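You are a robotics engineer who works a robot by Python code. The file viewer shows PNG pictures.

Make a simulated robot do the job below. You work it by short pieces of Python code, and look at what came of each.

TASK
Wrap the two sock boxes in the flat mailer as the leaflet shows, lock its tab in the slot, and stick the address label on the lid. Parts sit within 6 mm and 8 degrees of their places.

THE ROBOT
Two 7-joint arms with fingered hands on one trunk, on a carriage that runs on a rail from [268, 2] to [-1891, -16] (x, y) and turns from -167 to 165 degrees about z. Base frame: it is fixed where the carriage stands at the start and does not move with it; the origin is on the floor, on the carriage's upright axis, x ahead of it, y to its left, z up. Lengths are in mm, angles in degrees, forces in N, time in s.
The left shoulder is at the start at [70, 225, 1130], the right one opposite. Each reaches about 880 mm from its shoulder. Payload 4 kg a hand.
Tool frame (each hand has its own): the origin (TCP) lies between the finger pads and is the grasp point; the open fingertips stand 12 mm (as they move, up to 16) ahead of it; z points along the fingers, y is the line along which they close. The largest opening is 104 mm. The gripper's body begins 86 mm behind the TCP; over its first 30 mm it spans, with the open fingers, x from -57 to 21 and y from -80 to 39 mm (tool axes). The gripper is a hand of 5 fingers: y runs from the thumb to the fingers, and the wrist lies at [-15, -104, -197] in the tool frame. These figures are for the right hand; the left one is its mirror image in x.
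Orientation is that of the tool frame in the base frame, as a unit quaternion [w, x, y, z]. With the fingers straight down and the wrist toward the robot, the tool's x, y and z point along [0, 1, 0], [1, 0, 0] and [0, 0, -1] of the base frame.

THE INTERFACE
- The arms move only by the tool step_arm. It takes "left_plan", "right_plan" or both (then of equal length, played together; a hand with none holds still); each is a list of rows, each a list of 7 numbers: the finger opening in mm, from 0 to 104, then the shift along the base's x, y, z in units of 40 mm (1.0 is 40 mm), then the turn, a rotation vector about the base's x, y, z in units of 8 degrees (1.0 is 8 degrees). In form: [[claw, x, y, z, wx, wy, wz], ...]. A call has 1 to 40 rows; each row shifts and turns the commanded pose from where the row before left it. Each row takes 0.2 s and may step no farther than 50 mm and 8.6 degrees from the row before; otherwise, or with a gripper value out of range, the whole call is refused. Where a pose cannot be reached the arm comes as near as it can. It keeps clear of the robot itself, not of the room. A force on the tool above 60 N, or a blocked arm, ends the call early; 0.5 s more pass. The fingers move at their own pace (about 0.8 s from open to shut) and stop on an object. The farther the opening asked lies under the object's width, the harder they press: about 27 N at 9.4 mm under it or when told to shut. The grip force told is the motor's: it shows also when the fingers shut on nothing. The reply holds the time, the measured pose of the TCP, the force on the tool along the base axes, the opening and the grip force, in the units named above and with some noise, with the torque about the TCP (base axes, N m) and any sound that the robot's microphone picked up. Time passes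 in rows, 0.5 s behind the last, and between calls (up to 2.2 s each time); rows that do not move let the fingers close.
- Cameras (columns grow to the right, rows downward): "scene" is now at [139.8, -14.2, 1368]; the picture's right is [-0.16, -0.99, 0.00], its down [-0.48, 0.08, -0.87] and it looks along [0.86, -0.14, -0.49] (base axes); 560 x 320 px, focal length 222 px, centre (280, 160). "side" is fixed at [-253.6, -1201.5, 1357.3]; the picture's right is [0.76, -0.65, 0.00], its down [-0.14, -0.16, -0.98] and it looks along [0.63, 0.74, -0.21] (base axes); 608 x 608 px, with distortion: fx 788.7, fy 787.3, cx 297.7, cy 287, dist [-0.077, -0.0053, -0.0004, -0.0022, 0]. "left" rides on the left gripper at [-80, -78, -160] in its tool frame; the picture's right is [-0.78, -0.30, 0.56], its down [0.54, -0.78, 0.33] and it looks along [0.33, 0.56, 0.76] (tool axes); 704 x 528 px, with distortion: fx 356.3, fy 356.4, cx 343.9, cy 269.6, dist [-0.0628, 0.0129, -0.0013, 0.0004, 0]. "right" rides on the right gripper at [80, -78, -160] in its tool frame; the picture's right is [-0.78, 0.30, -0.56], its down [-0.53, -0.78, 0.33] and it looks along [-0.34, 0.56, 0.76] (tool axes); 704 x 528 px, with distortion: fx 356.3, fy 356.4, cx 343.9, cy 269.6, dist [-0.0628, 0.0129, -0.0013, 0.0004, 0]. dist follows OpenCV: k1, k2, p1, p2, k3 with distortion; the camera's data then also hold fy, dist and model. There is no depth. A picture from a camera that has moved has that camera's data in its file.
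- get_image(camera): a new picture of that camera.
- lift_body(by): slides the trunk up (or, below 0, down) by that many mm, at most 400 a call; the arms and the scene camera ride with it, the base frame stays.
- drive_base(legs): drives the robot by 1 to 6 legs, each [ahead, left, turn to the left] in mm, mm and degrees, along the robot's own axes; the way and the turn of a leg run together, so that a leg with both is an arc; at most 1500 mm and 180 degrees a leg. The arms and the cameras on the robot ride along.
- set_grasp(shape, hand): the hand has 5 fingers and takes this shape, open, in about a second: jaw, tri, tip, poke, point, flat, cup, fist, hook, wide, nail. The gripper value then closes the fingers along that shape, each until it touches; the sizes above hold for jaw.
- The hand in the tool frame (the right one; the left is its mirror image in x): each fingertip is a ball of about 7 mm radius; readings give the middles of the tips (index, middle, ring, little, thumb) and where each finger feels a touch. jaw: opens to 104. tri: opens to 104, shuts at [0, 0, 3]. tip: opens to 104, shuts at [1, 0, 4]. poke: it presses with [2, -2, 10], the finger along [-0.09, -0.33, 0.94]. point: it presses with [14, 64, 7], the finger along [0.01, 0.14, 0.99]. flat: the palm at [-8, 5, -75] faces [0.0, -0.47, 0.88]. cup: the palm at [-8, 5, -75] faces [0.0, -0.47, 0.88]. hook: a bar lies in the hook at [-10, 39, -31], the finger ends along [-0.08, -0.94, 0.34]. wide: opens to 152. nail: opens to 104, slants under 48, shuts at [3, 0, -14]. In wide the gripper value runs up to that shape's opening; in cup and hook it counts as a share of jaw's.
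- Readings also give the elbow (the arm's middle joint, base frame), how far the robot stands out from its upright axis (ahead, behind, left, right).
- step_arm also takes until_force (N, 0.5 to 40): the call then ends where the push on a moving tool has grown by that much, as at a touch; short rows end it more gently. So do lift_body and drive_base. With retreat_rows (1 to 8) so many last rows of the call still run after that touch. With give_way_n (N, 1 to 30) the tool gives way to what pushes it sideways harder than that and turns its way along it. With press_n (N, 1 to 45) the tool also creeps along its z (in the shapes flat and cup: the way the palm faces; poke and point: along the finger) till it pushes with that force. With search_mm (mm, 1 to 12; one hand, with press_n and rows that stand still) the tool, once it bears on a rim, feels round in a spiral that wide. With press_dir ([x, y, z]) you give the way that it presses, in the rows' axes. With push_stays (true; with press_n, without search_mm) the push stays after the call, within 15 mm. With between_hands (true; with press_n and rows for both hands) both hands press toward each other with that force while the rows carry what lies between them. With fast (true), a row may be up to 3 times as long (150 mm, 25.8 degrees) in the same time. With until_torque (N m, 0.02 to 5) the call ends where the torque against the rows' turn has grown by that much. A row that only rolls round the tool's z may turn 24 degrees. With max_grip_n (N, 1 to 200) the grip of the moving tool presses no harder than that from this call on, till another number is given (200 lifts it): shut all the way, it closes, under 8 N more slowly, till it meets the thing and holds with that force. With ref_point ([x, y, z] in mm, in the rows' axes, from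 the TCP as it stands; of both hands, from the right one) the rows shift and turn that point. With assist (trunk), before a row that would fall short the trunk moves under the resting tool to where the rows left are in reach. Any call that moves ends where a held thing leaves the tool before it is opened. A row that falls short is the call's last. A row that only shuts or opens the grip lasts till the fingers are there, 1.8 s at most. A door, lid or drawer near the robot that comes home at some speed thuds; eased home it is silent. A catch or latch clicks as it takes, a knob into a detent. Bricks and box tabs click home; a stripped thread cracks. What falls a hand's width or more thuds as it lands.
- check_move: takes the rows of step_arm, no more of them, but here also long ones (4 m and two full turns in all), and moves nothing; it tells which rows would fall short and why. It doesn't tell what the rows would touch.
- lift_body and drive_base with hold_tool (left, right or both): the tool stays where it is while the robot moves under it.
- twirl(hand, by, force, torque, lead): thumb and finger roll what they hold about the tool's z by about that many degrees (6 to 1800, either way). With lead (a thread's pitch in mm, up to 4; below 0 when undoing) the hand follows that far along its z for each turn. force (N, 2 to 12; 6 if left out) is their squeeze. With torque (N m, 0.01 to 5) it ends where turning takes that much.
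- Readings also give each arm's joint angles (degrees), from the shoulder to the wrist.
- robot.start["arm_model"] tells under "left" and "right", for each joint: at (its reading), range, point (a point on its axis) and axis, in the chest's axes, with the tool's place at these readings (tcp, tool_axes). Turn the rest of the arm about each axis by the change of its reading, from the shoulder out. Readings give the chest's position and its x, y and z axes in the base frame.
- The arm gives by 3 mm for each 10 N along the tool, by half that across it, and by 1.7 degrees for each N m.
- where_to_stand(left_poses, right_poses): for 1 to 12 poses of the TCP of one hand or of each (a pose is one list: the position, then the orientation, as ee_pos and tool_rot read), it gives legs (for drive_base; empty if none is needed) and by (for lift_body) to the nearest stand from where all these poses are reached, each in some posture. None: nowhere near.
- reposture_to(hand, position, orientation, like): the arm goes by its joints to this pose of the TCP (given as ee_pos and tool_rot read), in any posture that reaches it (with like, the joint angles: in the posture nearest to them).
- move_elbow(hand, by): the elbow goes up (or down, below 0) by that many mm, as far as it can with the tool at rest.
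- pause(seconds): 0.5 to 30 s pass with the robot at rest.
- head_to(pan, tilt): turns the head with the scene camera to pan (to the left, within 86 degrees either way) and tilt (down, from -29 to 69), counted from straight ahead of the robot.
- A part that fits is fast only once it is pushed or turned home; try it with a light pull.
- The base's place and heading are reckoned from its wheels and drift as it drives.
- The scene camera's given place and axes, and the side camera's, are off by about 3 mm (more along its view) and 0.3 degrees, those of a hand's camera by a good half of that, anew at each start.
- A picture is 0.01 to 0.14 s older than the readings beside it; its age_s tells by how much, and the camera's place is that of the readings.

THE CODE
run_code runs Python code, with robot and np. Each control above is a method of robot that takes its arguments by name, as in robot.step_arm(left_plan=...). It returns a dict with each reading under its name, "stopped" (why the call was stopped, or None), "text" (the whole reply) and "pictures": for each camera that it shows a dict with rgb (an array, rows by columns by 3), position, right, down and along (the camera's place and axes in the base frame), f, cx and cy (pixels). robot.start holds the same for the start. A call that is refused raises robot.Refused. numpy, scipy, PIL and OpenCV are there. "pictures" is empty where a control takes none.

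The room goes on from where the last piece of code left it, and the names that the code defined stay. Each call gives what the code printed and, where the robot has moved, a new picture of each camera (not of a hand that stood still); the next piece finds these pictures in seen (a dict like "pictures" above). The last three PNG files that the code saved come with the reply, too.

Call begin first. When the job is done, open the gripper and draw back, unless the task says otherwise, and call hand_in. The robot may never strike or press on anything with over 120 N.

Request:
begin()

```text
The code runs in /workdir/runs/start0.
time_s: 0.0
left_ee_pos: [535.3, 180.0, 1175.2]
left_tool_rot: [0.0, 0.707, 0.707, 0.0]
left_wrist_force: [-0.8, -0.3, -0.2]
left_wrist_torque: [-0.01, 0.02, -0.01]
left_finger_gap: 103.7
left_finger_force: 0.0
left_shape: jaw
left_fingertips: [[-5.9, 58.6, 2.9], [11.9, 58.8, 4.3], [27.9, 60.9, 0.3], [42.4, 56.9, -19.3], [-0.8, -58.9, 1.5]]
left_joint angles: [91.7, 36.5, -46.2, 104.9, 66.0, -115.2, 52.0]
left_elbow: [348.9, 417.3, 1147.3]
right_ee_pos: [551.6, -292.4, 1081.2]
right_tool_rot: [-0.001, 0.707, 0.707, 0.001]
right_wrist_force: [0.4, 0.2, 0.2]
right_wrist_torque: [0.0, 0.0, 0.02]
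right_finger_gap: 103.7
right_finger_force: 0.0
right_shape: jaw
right_fingertips: [[6.8, 57.8, 1.9], [-10.6, 57.9, 4.2], [-27.3, 59.1, 0.0], [-43.2, 57.6, -18.3], [0.1, -59.1, 1.8]]
right_joint angles: [-23.2, 132.0, 28.4, 109.6, 99.1, -48.3, 47.2]
right_elbow: [178.3, -466.6, 1336.7]
trunk travel left (down, up): [-625.0, 315.0]
robot x, y, heading: [-0.6, 0.8, -0.3]
stands out: [628.0, 2113.0, 495.0, 553.0]
chest position: [0.6, 0.7, 1130.8]
chest axes: [[1.0, 0.0, 0.0], [0.0, 1.0, 0.0], [0.0, 0.0, 1.0]]
head pan, tilt: [-9.0, 29.1]
at 0 s; pictures: scene, right, left, side
```

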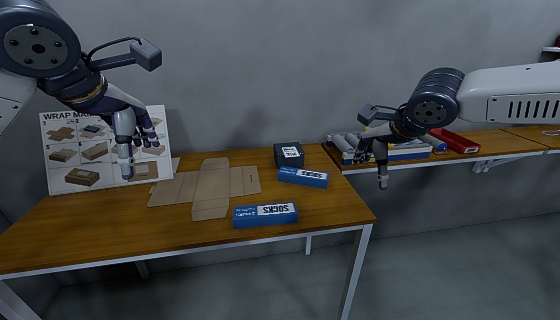

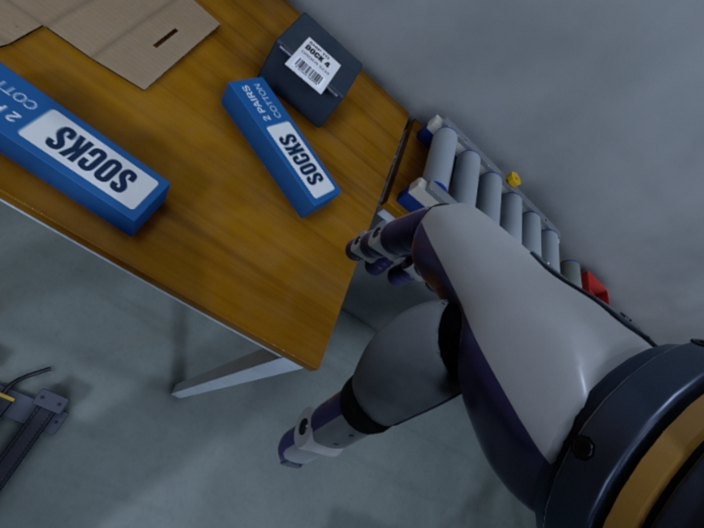

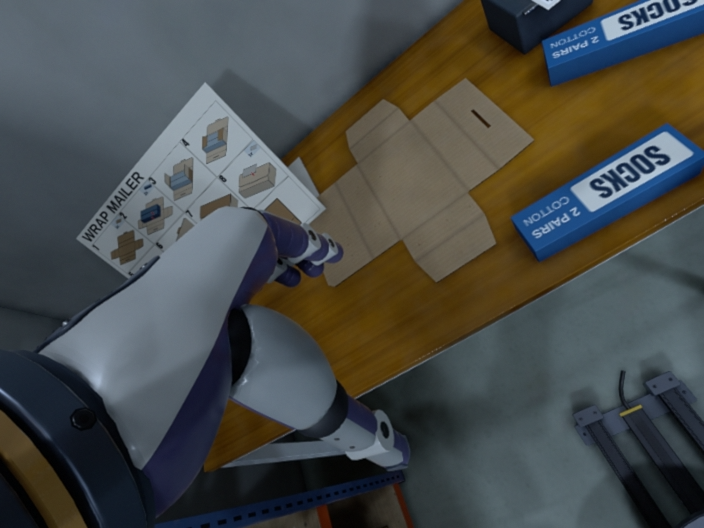

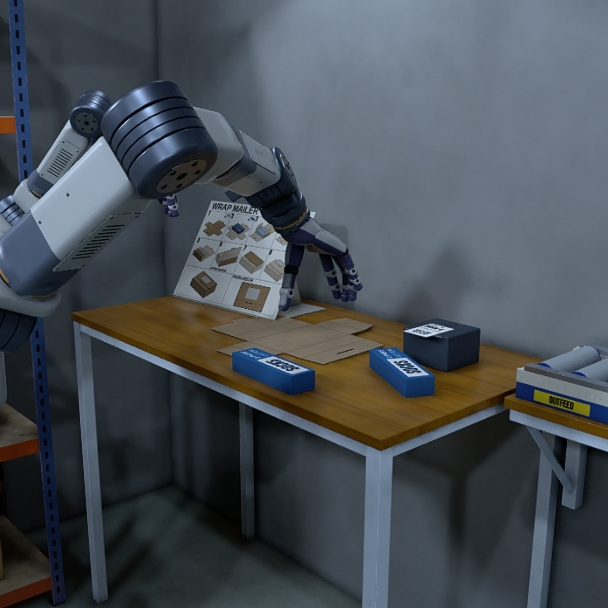

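```python
import numpy as np, cv2, os
from PIL import Image
print(os.getcwd())
S=robot.start
for k,v in S.items():
    if k not in('pictures','text'): print(k, v)
for k,p in S['pictures'].items():
    print(k,{a:(b if a!='rgb' else b.shape) for a,b in p.items()})
def crop(p,x0,y0,x1,y1,s,name):
    im=p['rgb'] if isinstance(p,dict) else p
    c=im[y0:y1,x0:x1]
    c=cv2.resize(c,None,fx=s,fy=s,interpolation=cv2.INTER_CUBIC)
    Image.fromarray(c).save(name)
crop(S['pictures']['left'],60,60,360,300,4,'a.png')
crop(S['pictures']['side'],160,190,500,420,4,'b.png')
crop(S['pictures']['scene'],20,90,380,250,4,'c.png')
```

```text
/workdir/runs/start0
stopped None
time_s 0.0
left_ee_pos [535.3, 180.0, 1175.2]
left_tool_rot [0.0, 0.707, 0.707, 0.0]
left_wrist_force [-0.8, -0.3, -0.2]
left_wrist_torque [-0.01, 0.02, -0.01]
left_finger_gap 103.7
left_finger_force 0.0
left_shape jaw
left_fingertips [[-5.9, 58.6, 2.9], [11.9, 58.8, 4.3], [27.9, 60.9, 0.3], [42.4, 56.9, -19.3], [-0.8, -58.9, 1.5]]
left_joint angles [91.7, 36.5, -46.2, 104.9, 66.0, -115.2, 52.0]
left_elbow [348.9, 417.3, 1147.3]
right_ee_pos [551.6, -292.4, 1081.2]
right_tool_rot [-0.001, 0.707, 0.707, 0.001]
right_wrist_force [0.4, 0.2, 0.2]
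right_wrist_torque [0.0, 0.0, 0.02]
right_finger_gap 103.7
right_finger_force 0.0
right_shape jaw
right_fingertips [[6.8, 57.8, 1.9], [-10.6, 57.9, 4.2], [-27.3, 59.1, 0.0], [-43.2, 57.6, -18.3], [0.1, -59.1, 1.8]]
right_joint angles [-23.2, 132.0, 28.4, 109.6, 99.1, -48.3, 47.2]
right_elbow [178.3, -466.6, 1336.7]
trunk travel left (down, up) [-625.0, 315.0]
robot x, y, heading [-0.6, 0.8, -0.3]
stands out [628.0, 2113.0, 495.0, 553.0]
chest position [0.6, 0.7, 1130.8]
chest axes [[1.0, 0.0, 0.0], [0.0, 1.0, 0.0], [0.0, 0.0, 1.0]]
head pan, tilt [-9.0, 29.1]
arm_model {'left': {'at': [91.67, 36.51, -46.18, 104.9, 66.04, -115.17, 52.03], 'range': [[-66.0, 170.0], [-23.0, 147.0], [-147.0, 147.0], [2.0, 144.0], [-164.0, 164.0], [-115.0, 115.0], [-172.0, 172.0]], 'point': [[70.0, 155.0, 0.0], [70.0, 225.0, 0.0], [151.9, 285.7, 2.4], [351.3, 415.7, 22.1], [388.3, 351.2, 95.2], [429.3, 195.9, 242.1], [462.4, 195.9, 198.1]], 'axis': [[0.0, -1.0, 0.0], [-0.0291, 0.0, 0.9996], [-0.8034, -0.595, -0.0234], [0.4328, -0.5564, -0.7093], [-0.1887, 0.7134, -0.6748], [-0.6298, -0.6152, -0.4743], [-0.6017, 0.0003, 0.7987]], 'slides': [False, False, False, False, False, False, False], 'tcp': [533.7, 180.9, 44.8], 'tool_axes': [[0.0003, 1.0, -0.0002], [1.0, -0.0003, -0.0001], [-0.0001, -0.0002, -1.0]]}, 'right': {'at': [-23.19, 131.96, 28.43, 109.55, 99.06, -48.3, 47.2], 'range': [[-66.0, 170.0], [-23.0, 147.0], [-147.0, 147.0], [2.0, 144.0], [-164.0, 164.0], [-115.0, 115.0], [-172.0, 172.0]], 'point': [[70.0, -155.0, 0.0], [70.0, -225.0, 0.0], [96.8, -300.9, 62.7], [178.4, -471.5, 208.6], [272.2, -427.1, 196.9], [447.3, -307.7, 147.9], [480.4, -307.7, 104.0]], 'axis': [[0.0, -1.0, 0.0], [-0.9192, 0.0, 0.3937], [0.2633, -0.7436, 0.6147], [-0.1801, 0.588, 0.7885], [0.805, 0.5488, -0.2254],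 [0.5866, -0.6793, 0.441], [0.6019, 0.0013, -0.7986]], 'slides': [False, False, False, False, False, False, False], 'tcp': [551.8, -292.4, -49.3], 'tool_axes': [[-0.001, 1.0, 0.0009], [1.0, 0.001, 0.0001], [0.0001, 0.0009, -1.0]]}}
scene {'position': array([ 139.8,  -14.2, 1368. ]), 'right': array([-0.1559, -0.9878,  0.    ]), 'down': array([-0.4806,  0.0758, -0.8736]), 'along': array([ 0.863 , -0.1362, -0.4866]), 'f': 221.7, 'cx': 280.0, 'cy': 160.0, 'age_s': 0.031, 'rgb': (320, 560, 3)}
right {'position': array([ 475.3, -210.2, 1242.1]), 'right': array([ 0.2974, -0.7749,  0.5578]), 'down': array([-0.7756, -0.5368, -0.3323]), 'along': array([ 0.5568, -0.3338, -0.7606]), 'f': 356.3, 'cx': 343.9, 'cy': 269.6, 'fy': 356.4, 'dist': array([-0.0628,  0.0129, -0.0013,  0.0004,  0.    ]), 'model': 'radial', 'age_s': 0.027, 'rgb': (528, 704, 3)}
left {'position': array([ 456.3,  101.2, 1335.4]), 'right': array([-0.2958, -0.7764, -0.5564]), 'down': array([-0.7771,  0.5344, -0.3324]), 'along': array([ 0.5555,  0.3341, -0.7615]), 'f': 356.3, 'cx': 343.9, 'cy': 269.6, 'fy': 356.4, 'dist': array([-0.0628,  0.0129, -0.0013,  0.0004,  0.    ]), 'model': 'radial', 'age_s': 0.029, 'rgb': (528, 704, 3)}
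side {'position': array([ -253.6, -1201.5,  1357.3]), 'right': array([ 0.7606, -0.6492,  0.    ]), 'down': array([-0.1352, -0.1585, -0.9781]), 'along': array([ 0.6349,  0.744 , -0.2083]), 'f': 788.7, 'cx': 297.7, 'cy': 287.0, 'fy': 787.3, 'dist': array([-0.077 , -0.0053, -0.0004, -0.0022,  0.    ]), 'model': 'radial', 'age_s': 0.068, 'rgb': (608, 608, 3)}
at 0 s; pictures: a.png, b.png, c.png
```

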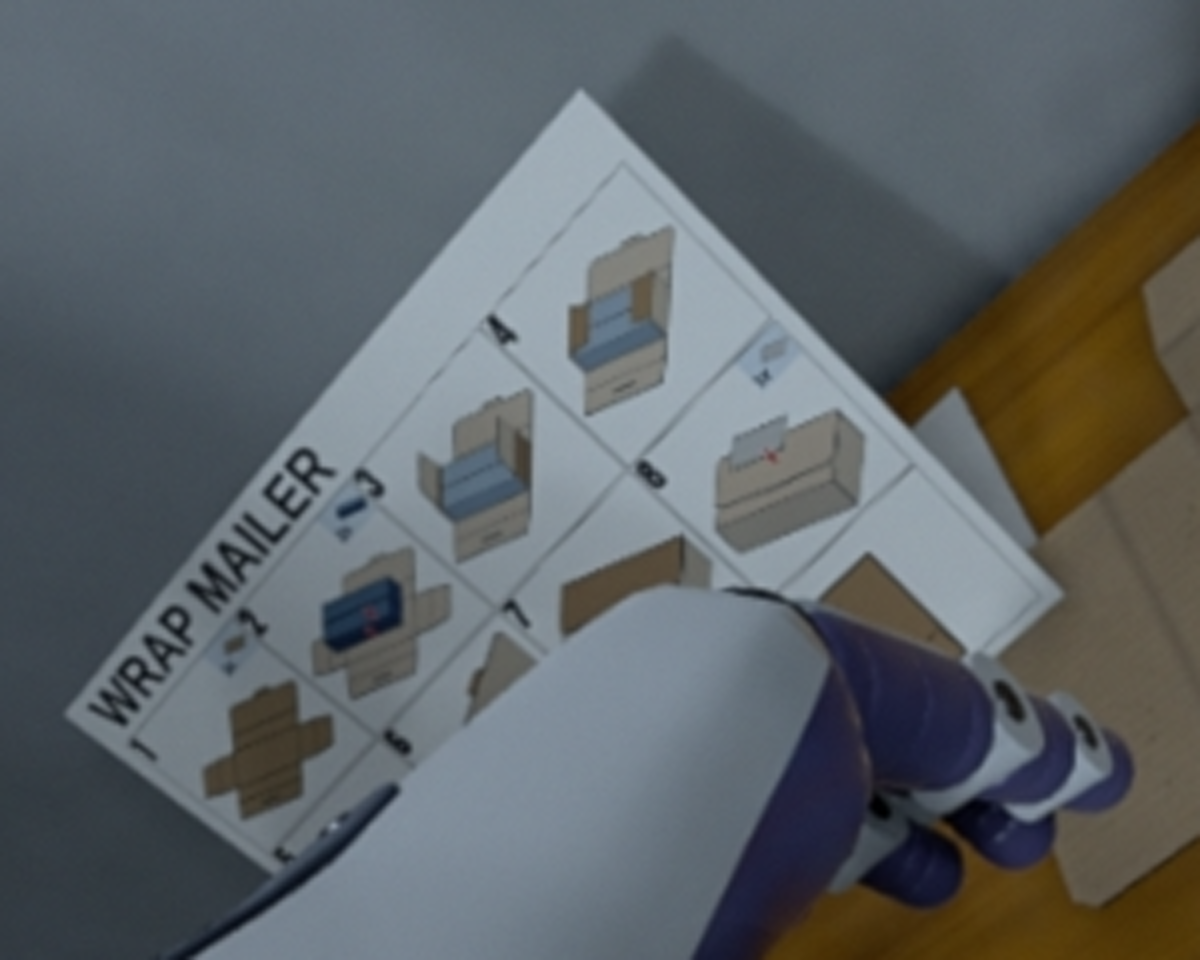

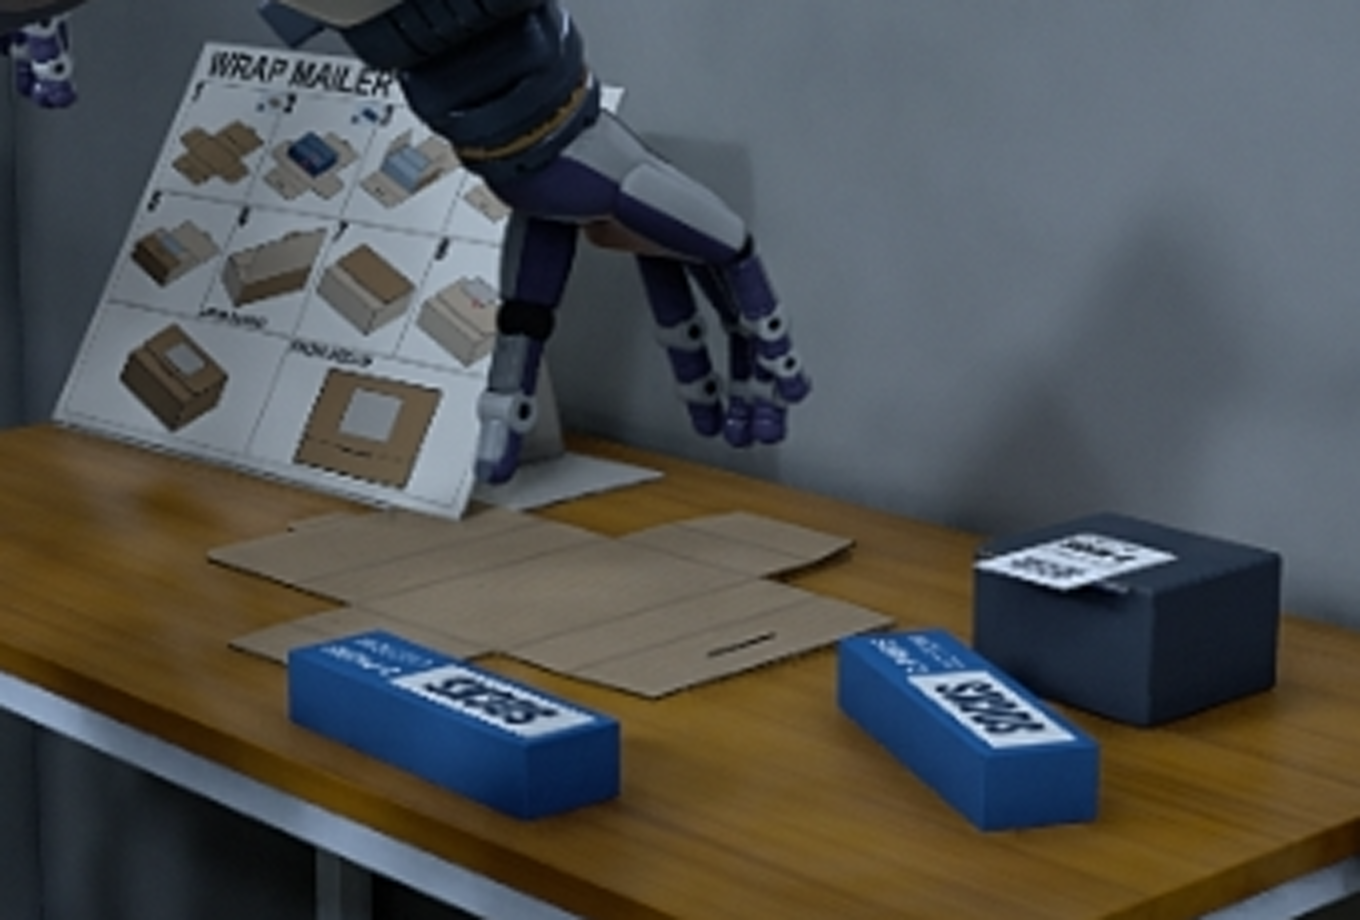

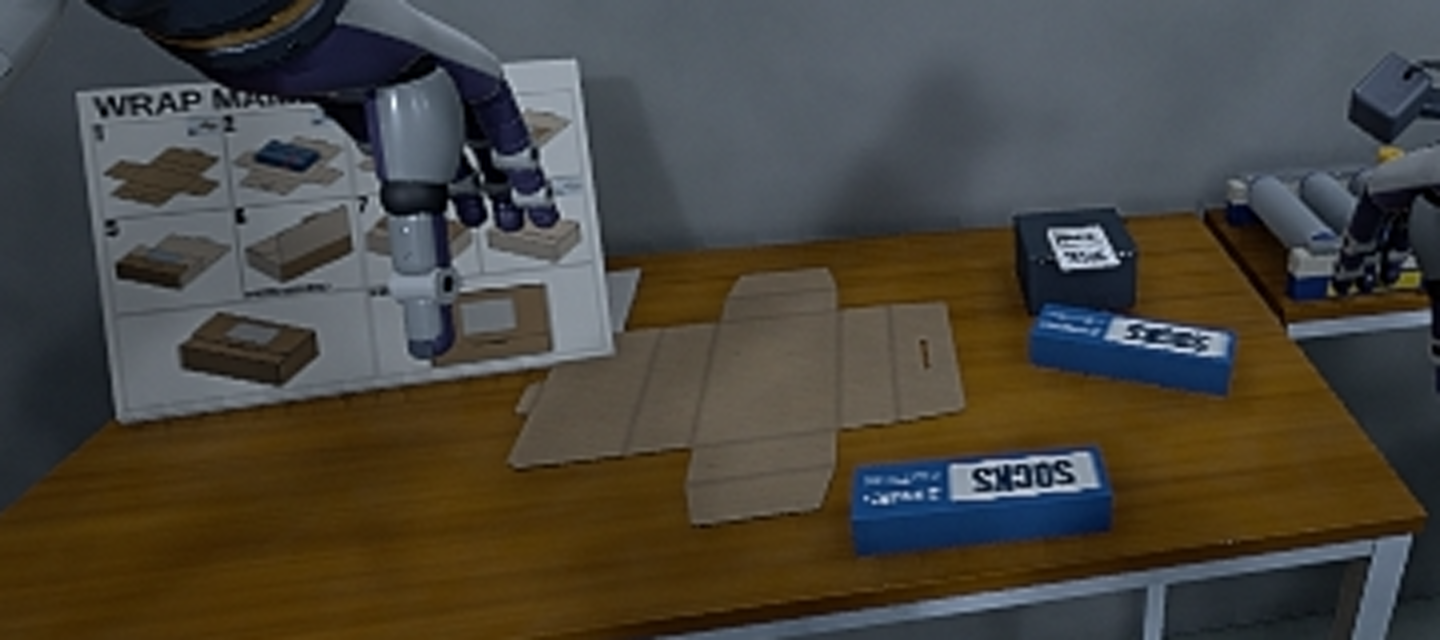

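```python
from scipy.spatial.transform import Rotation as Rot
np.set_printoptions(precision=1,suppress=True,linewidth=160)
def K_of(p):
    return np.array([[p['f'],0,p['cx']],[0,p.get('fy',p['f']),p['cy']],[0,0,1.]])
def D_of(p):
    return np.array(p['dist'],float) if 'dist' in p else np.zeros(5)
def Rc(p):
    M=np.array([p['right'],p['down'],p['along']],float).T
    U,_,Vt=np.linalg.svd(M); return U@Vt
def ray(p,uv):
    n=cv2.undistortPoints(np.array([[uv]],float),K_of(p),D_of(p))[0,0]
    d=Rc(p)@np.array([n[0],n[1],1.]); return np.array(p['position'],float),d/np.linalg.norm(d)
def onz(p,uv,z):
    o,d=ray(p,uv); return o+d*(z-o[2])/d[2]
def onplane(p,uv,pt,n):
    o,d=ray(p,uv); n=np.array(n,float); return o+d*((np.array(pt)-o)@n)/(d@n)
def tri(*obs):
    A=np.zeros((3,3));b=np.zeros(3);rs=[]
    for p,uv in obs:
        o,d=ray(p,uv);M=np.eye(3)-np.outer(d,d);A+=M;b+=M@o;rs.append((o,M))
    X=np.linalg.solve(A,b)
    return X,[round(float(np.linalg.norm(M@(X-o))),1) for o,M in rs]
def proj(p,X):
    X=np.atleast_2d(np.array(X,float))
    Xc=(X-np.array(p['position']))@Rc(p)
    uv,_=cv2.projectPoints(Xc,np.zeros(3),np.zeros(3),K_of(p),D_of(p))
    return uv[:,0,:]
P0=S['pictures']
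print('slot flap corner near',tri((P0['left'],(534,140)),(P0['right'],(145,89)),(P0['side'],(160+655/4,190+696/4))))
print('slot flap corner far',tri((P0['left'],(467,79)),(P0['right'],(220,23)),(P0['side'],(160+897/4,190+624/4))))
print('table corner',tri((P0['right'],(318,366)),(P0['side'],(381,440)),(P0['scene'],(376,218))))
print('box1 top corner',tri((P0['left'],(668,124)),(P0['right'],(170,183)),(P0['side'],(160+620/4,190+724/4))))
print('leaflet TL',tri((P0['left'],(77,238)),(P0['side'],(160+206/4,190+42/4)),(P0['scene'],(20+77/4,90+92/4))))
print('leaflet TR',tri((P0['left'],(206,83)),(P0['side'],(160+624/4,190+88/4)),(P0['scene'],(20+577/4,90+58/4))))
print('leaflet BR',tri((P0['left'],(326,208)),(P0['side'],(160+462/4,190+518/4)),(P0['scene'],(20+614/4,90+355/4))))
print('leaflet BL',tri((P0['side'],(160+52/4,190+422/4)),(P0['scene'],(20+118/4,90+422/4))))
```

```text
slot flap corner near (array([804.1, -45.2, 860.1]), [2.7, 2.6, 0.2])
slot flap corner far (array([992.5, -40.2, 863.7]), [2.8, 4.5, 1.9])
table corner (array([ 612.7, -395. ,  859.4]), [3.5, 3.5, 4.9])
box1 top corner (array([ 691.1, -144.2,  893.9]), [2.5, 2.6, 0.6])
leaflet TL (array([1065.2,  735.2, 1122.3]), [1.7, 0.7, 1.2])
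leaflet TR (array([1098.9,  310.7, 1123.9]), [2.2, 0.5, 2.7])
leaflet BR (array([950.2, 297. , 862.9]), [1.1, 2.0, 1.0])
leaflet BL (array([912.8, 721. , 858.5]), [1.2, 1.2])
at 0 s; pictures: none, as the robot has not moved
```

```python
ST={'r':S}
def q2R(q): return Rot.from_quat([q[1],q[2],q[3],q[0]]).as_matrix()
def R2q(R):
    q=Rot.from_matrix(R).as_quat(); return [float(q[3]),float(q[0]),float(q[1]),float(q[2])]
def upd(r):
    ST['r']={**ST['r'],**{k:v for k,v in r.items() if k!='pictures'}}
    return r
def pose(h):
    r=ST['r']; return np.array(r[h+'_ee_pos'],float),q2R(r[h+'_tool_rot'])
GR={'left':104,'right':104}
def rv(v): return Rot.from_rotvec(np.radians(np.array(v,float))).as_matrix()
RD=np.array([[0,1,0],[1,0,0],[0,0,-1.]]).T
def seg(p0,R0,p1,R1,g,step=40,astep=7.5,n=None):
    d=np.array(p1,float)-p0; w=np.degrees(Rot.from_matrix(R1@R0.T).as_rotvec())
    if n is None: n=int(max(1,np.ceil(np.linalg.norm(d)/step),np.ceil(np.linalg.norm(w)/astep)))
    return [[float(g),*map(float,d/n/40),*map(float,w/n/8)] for _ in range(n)]
def rows_to(h,wps,g=None,step=40,astep=7.5):
    p,R=pose(h); g=GR[h] if g is None else g; rows=[]
    for wp in wps:
        p1=np.array(wp[0],float); R1=R if wp[1] is None else wp[1]
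        rows+=seg(p,R,p1,R1,g,step,astep); p,R=p1,R1
    return rows
def show(r,hs=('left','right')):
    s='t=%.1f stopped=%s'%(r['time_s'],r['stopped'])
    for h in hs:
        if h+'_ee_pos' in r:
            s+='\n  %s p=%s q=%s F=%s T=%s gap=%s gf=%s'%(h,r[h+'_ee_pos'],r[h+'_tool_rot'],r[h+'_wrist_force'],r[h+'_wrist_torque'],r[h+'_finger_gap'],r[h+'_finger_force'])
    for k in r:
        if 'sound' in k or 'touch' in k or 'heard' in k: s+='\n  %s: %s'%(k,r[k])
    print(s)
def go(h,p,R=None,g=None,step=40,astep=7.5,quiet=False,**kw):
    return path(h,[(p,R)],g,step,astep,quiet,**kw)
def path(h,wps,g=None,step=40,astep=7.5,quiet=False,**kw):
    rows=rows_to(h,wps,g,step,astep)
    if g is not None: GR[h]=g
    while rows:
        r=upd(robot.step_arm(**{h+'_plan':rows[:40]},**kw)); rows=rows[40:]
        if r['stopped']: break
    if not quiet: show(r,(h,))
    return r
def chk(h,wps,g=None):
    rows=rows_to(h,wps,g,step=60,astep=15)
    r=robot.check_move(**{h+'_plan':rows[:40]}); print(r['text']); return r
def img(c):
    r=robot.get_image(camera=c); return r['pictures'][c]
r=upd(robot.drive_base(legs=[[250,0,0]])); print(r['text'])
chk('left',[((833,614,1150),RD)])
```

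```text
time_s: 2.3
left_ee_pos: [787.3, 184.1, 1173.6]
left_tool_rot: [0.0, 0.708, 0.707, 0.0]
left_wrist_force: [-0.1, -0.5, -0.8]
left_wrist_torque: [-0.01, -0.01, -0.01]
left_finger_gap: 103.7
left_finger_force: 0.1
left_shape: jaw
left_fingertips: [[-5.9, 58.6, 2.9], [11.9, 58.8, 4.3], [27.9, 60.9, 0.3], [42.4, 56.9, -19.3], [-0.8, -58.9, 1.5]]
left_joint angles: [91.7, 36.5, -46.2, 104.9, 66.0, -115.2, 52.0]
left_elbow: [603.9, 418.2, 1154.8]
right_ee_pos: [804.6, -291.7, 1079.5]
right_tool_rot: [-0.001, 0.708, 0.706, 0.0]
right_wrist_force: [0.1, 0.3, -0.5]
right_wrist_torque: [0.01, -0.01, 0.02]
right_finger_gap: 103.7
right_finger_force: 0.1
right_shape: jaw
right_fingertips: [[6.8, 57.8, 1.9], [-10.6, 57.9, 4.2], [-27.3, 59.1, 0.0], [-43.2, 57.6, -18.3], [0.1, -59.1, 1.8]]
right_joint angles: [-23.2, 132.0, 28.4, 109.6, 99.1, -48.3, 47.2]
right_elbow: [430.0, -467.4, 1338.1]
trunk travel left (down, up): [-625.0, 315.0]
robot x, y, heading: [252.9, 3.2, 0.5]
stands out: [629.0, 2365.0, 496.0, 552.0]
chest position: [252.3, 0.9, 1131.3]
chest axes: [[1.0, -0.0016, -0.0011], [0.0016, 1.0, -0.0003], [0.0011, 0.0003, 1.0]]
head pan, tilt: [-9.0, 29.1]
every row is in reach
left fingertips at the last pose, as now bent (base frame): [[890.0, 606.0, 1149.0], [891.0, 623.0, 1148.0], [892.0, 640.0, 1152.0], [889.0, 655.0, 1171.0], [773.0, 612.0, 1150.0]]
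at 2 s; pictures: scene, right, left, side
```

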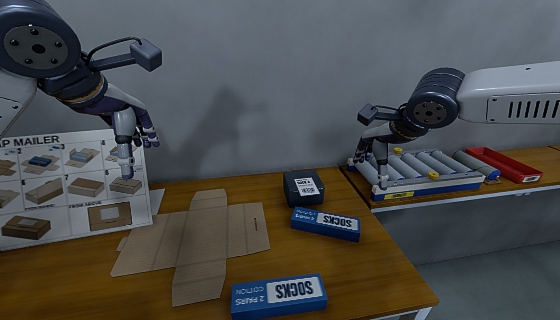

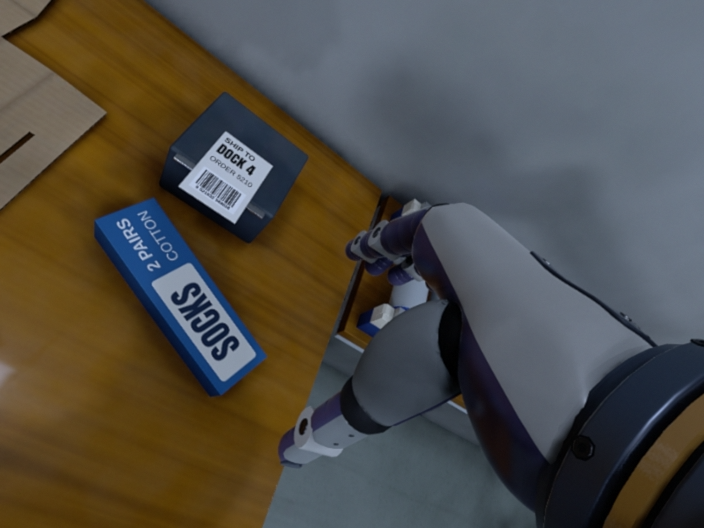

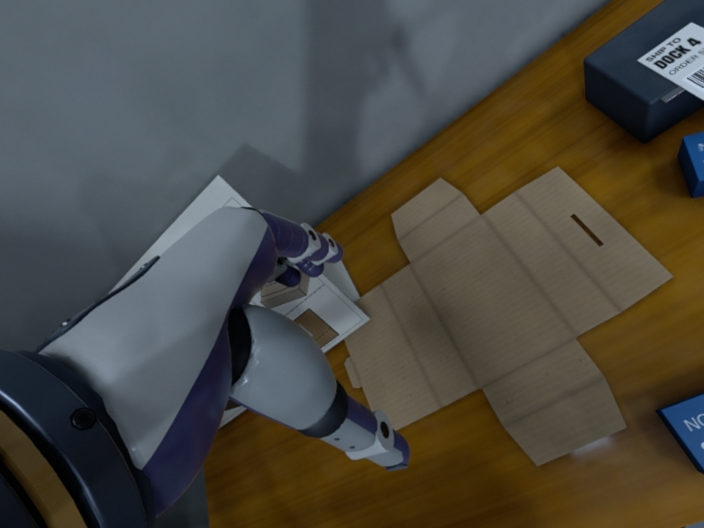

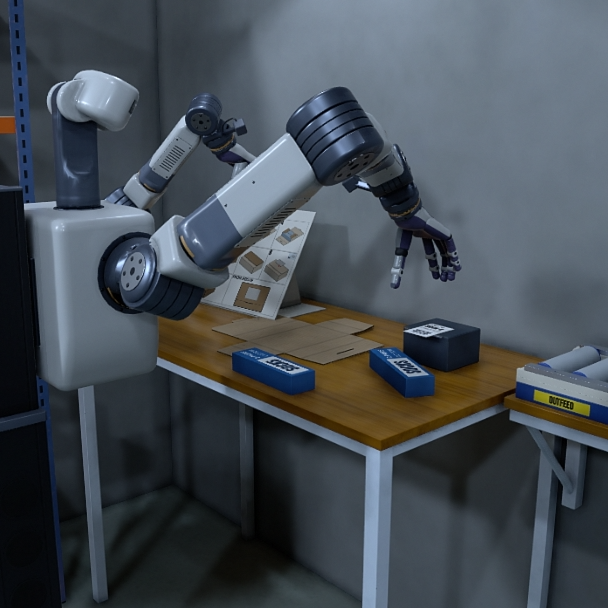

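```python
P1=dict(seen)
print('rack foot',onz(P1['side'],(60,600),0),'room corner',onz(P1['side'],(172,484),0))
print('table left near corner',onz(P1['side'],(72,314),860))
print('table far edge',onz(P1['left'],(610,0),860),onz(P1['left'],(320,225),860))
print(proj(P1['side'],[pose('left')[0],pose('right')[0]]))
```

```text
rack foot [524.6 770.5   0. ] room corner [1176.4 1210.8    0. ]
table left near corner [591.9 699.  860. ]
table far edge [1187.5 -256.7  860. ] [1177.5  323.9  860. ]
[[248.6 204.9]
 [417.5 278.3]]
at 2 s; pictures: none, as the robot has not moved
```

```python
r=go('left',(810,400,1170),RD); print(r['left_elbow'])
r=go('left',(810,570,1150),RD); print(r['left_elbow'],r['left_joint angles'])
pl=img('left')
def rectify(p,O,ex,ey,w,h,s,name=None):
    # O top-left 3D, ex, ey unit vectors; w,h mm; s px/mm
    xs,ys=np.meshgrid((np.arange(int(w*s))+.5)/s,(np.arange(int(h*s))+.5)/s)
    X=np.array(O,float)+xs[...,None]*np.array(ex,float)+ys[...,None]*np.array(ey,float)
    Xc=(X.reshape(-1,3)-np.array(p['position']))@Rc(p)
    x=Xc[:,0]/Xc[:,2];y=Xc[:,1]/Xc[:,2];k1,k2,p1,p2,k3=D_of(p);r2=x*x+y*y
    rad=1+k1*r2+k2*r2*r2+k3*r2**3
    xd=x*rad+2*p1*x*y+p2*(r2+2*x*x);yd=y*rad+p1*(r2+2*y*y)+2*p2*x*y
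    K=K_of(p);u=K[0,0]*xd+K[0,2];v=K[1,1]*yd+K[1,2]
    bad=(Xc[:,2]<1)|(r2>4);u[bad]=-10
    out=cv2.remap(p['rgb'],u.reshape(xs.shape).astype('f4'),v.reshape(xs.shape).astype('f4'),cv2.INTER_CUBIC)
    if name: Image.fromarray(out).save(name)
    return out
TL=np.array([1065.2,735.2,1122.3]);TR=np.array([1098.9,310.7,1123.9]);BR=np.array([950.2,297,862.9])
lex=(TR-TL)/np.linalg.norm(TR-TL);ley=(BR-TR)/np.linalg.norm(BR-TR)
o=rectify(pl,TL-10*lex-10*ley,lex,ley,450,320,3.2)
Image.fromarray(np.clip(o*1.5,0,255).astype('u1')).save('a.png')
```

```text
t=3.9 stopped=None
  left p=[810.2, 398.5, 1170.0] q=[0.0, 0.708, 0.706, -0.001] F=[0.2, 0.0, -0.3] T=[0.01, -0.01, 0.02] gap=103.4 gf=0.0
[493.9, 526.5, 1154.2]
t=5.5 stopped=None
  left p=[808.9, 570.2, 1149.7] q=[0.0, 0.708, 0.706, -0.001] F=[1.4, 0.1, 0.2] T=[0.04, 0.0, -0.01] gap=103.4 gf=0.2
[457.6, 540.0, 1149.2] [89.5, 69.1, -46.2, 69.4, 75.5, -93.1, -5.0]
at 5 s; pictures: scene, left, side, a.png
```

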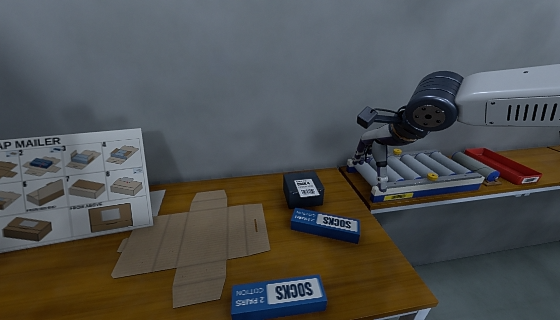

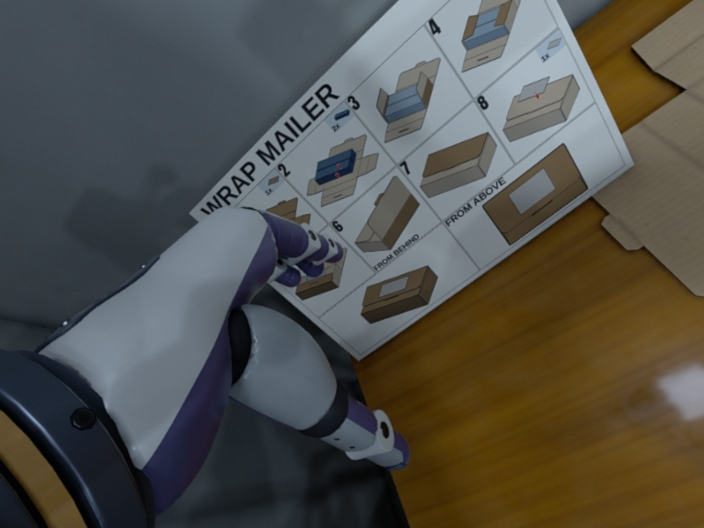

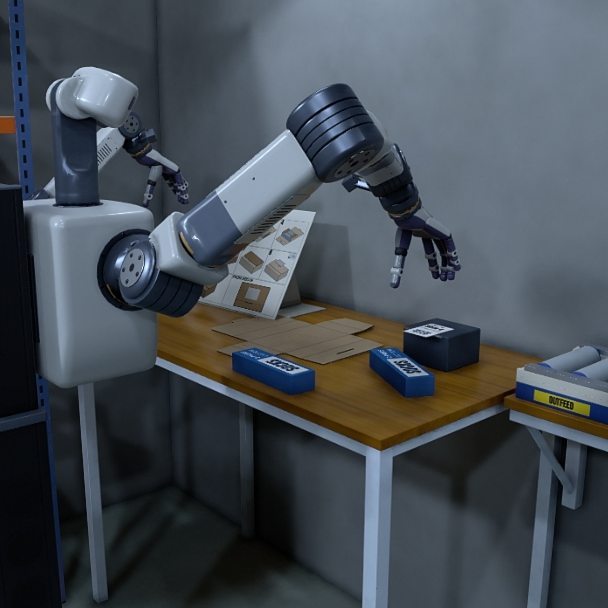

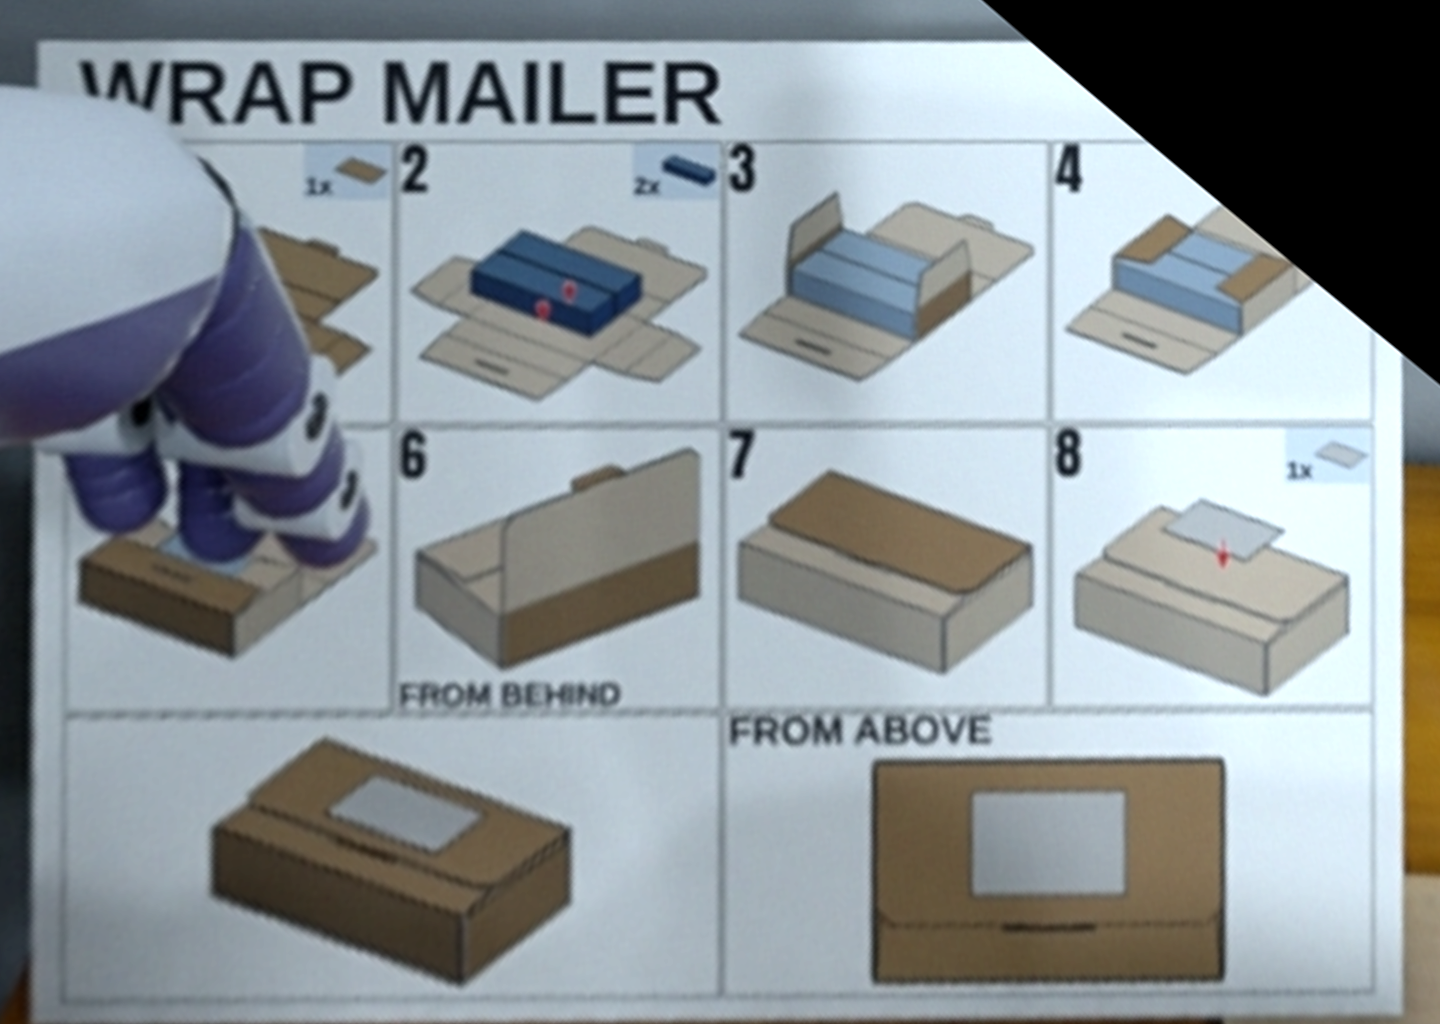

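```python
r=go('left',(860,520,1040),RD); pa=img('left')
o=rectify(pa,TL-10*lex-10*ley,lex,ley,450,320,3.2); Image.fromarray(np.clip(o*1.4,0,255).astype('u1')).save('a.png')
r=go('left',(825,490,975),RD); pb=img('left')
o=rectify(pb,TL+200*lex+110*ley,lex,ley,240,200,6); Image.fromarray(np.clip(o*1.4,0,255).astype('u1')).save('b.png')
r=go('left',(820,640,1000),RD); pc=img('left'); print(r['left_elbow'])
o=rectify(pc,TL+0*lex+20*ley,lex,ley,260,290,5); Image.fromarray(np.clip(o*1.4,0,255).astype('u1')).save('c.png')
```

```text
t=6.7 stopped=None
  left p=[860.9, 518.6, 1041.7] q=[-0.002, 0.705, 0.71, 0.0] F=[0.4, -0.2, 1.4] T=[-0.01, -0.01, -0.01] gap=103.4 gf=0.1
t=7.7 stopped=None
  left p=[825.4, 491.6, 974.6] q=[0.0, 0.708, 0.706, 0.001] F=[0.1, 0.7, 0.9] T=[-0.01, 0.0, -0.03] gap=103.4 gf=0.1
t=9.0 stopped=None
  left p=[820.7, 638.4, 1000.6] q=[0.001, 0.708, 0.706, 0.0] F=[-0.1, 1.2, 0.3] T=[0.0, 0.0, 0.02] gap=103.4 gf=0.1
[425.2, 548.8, 1104.1]
at 9 s; pictures: scene, left, side, a.png, b.png, c.png
```

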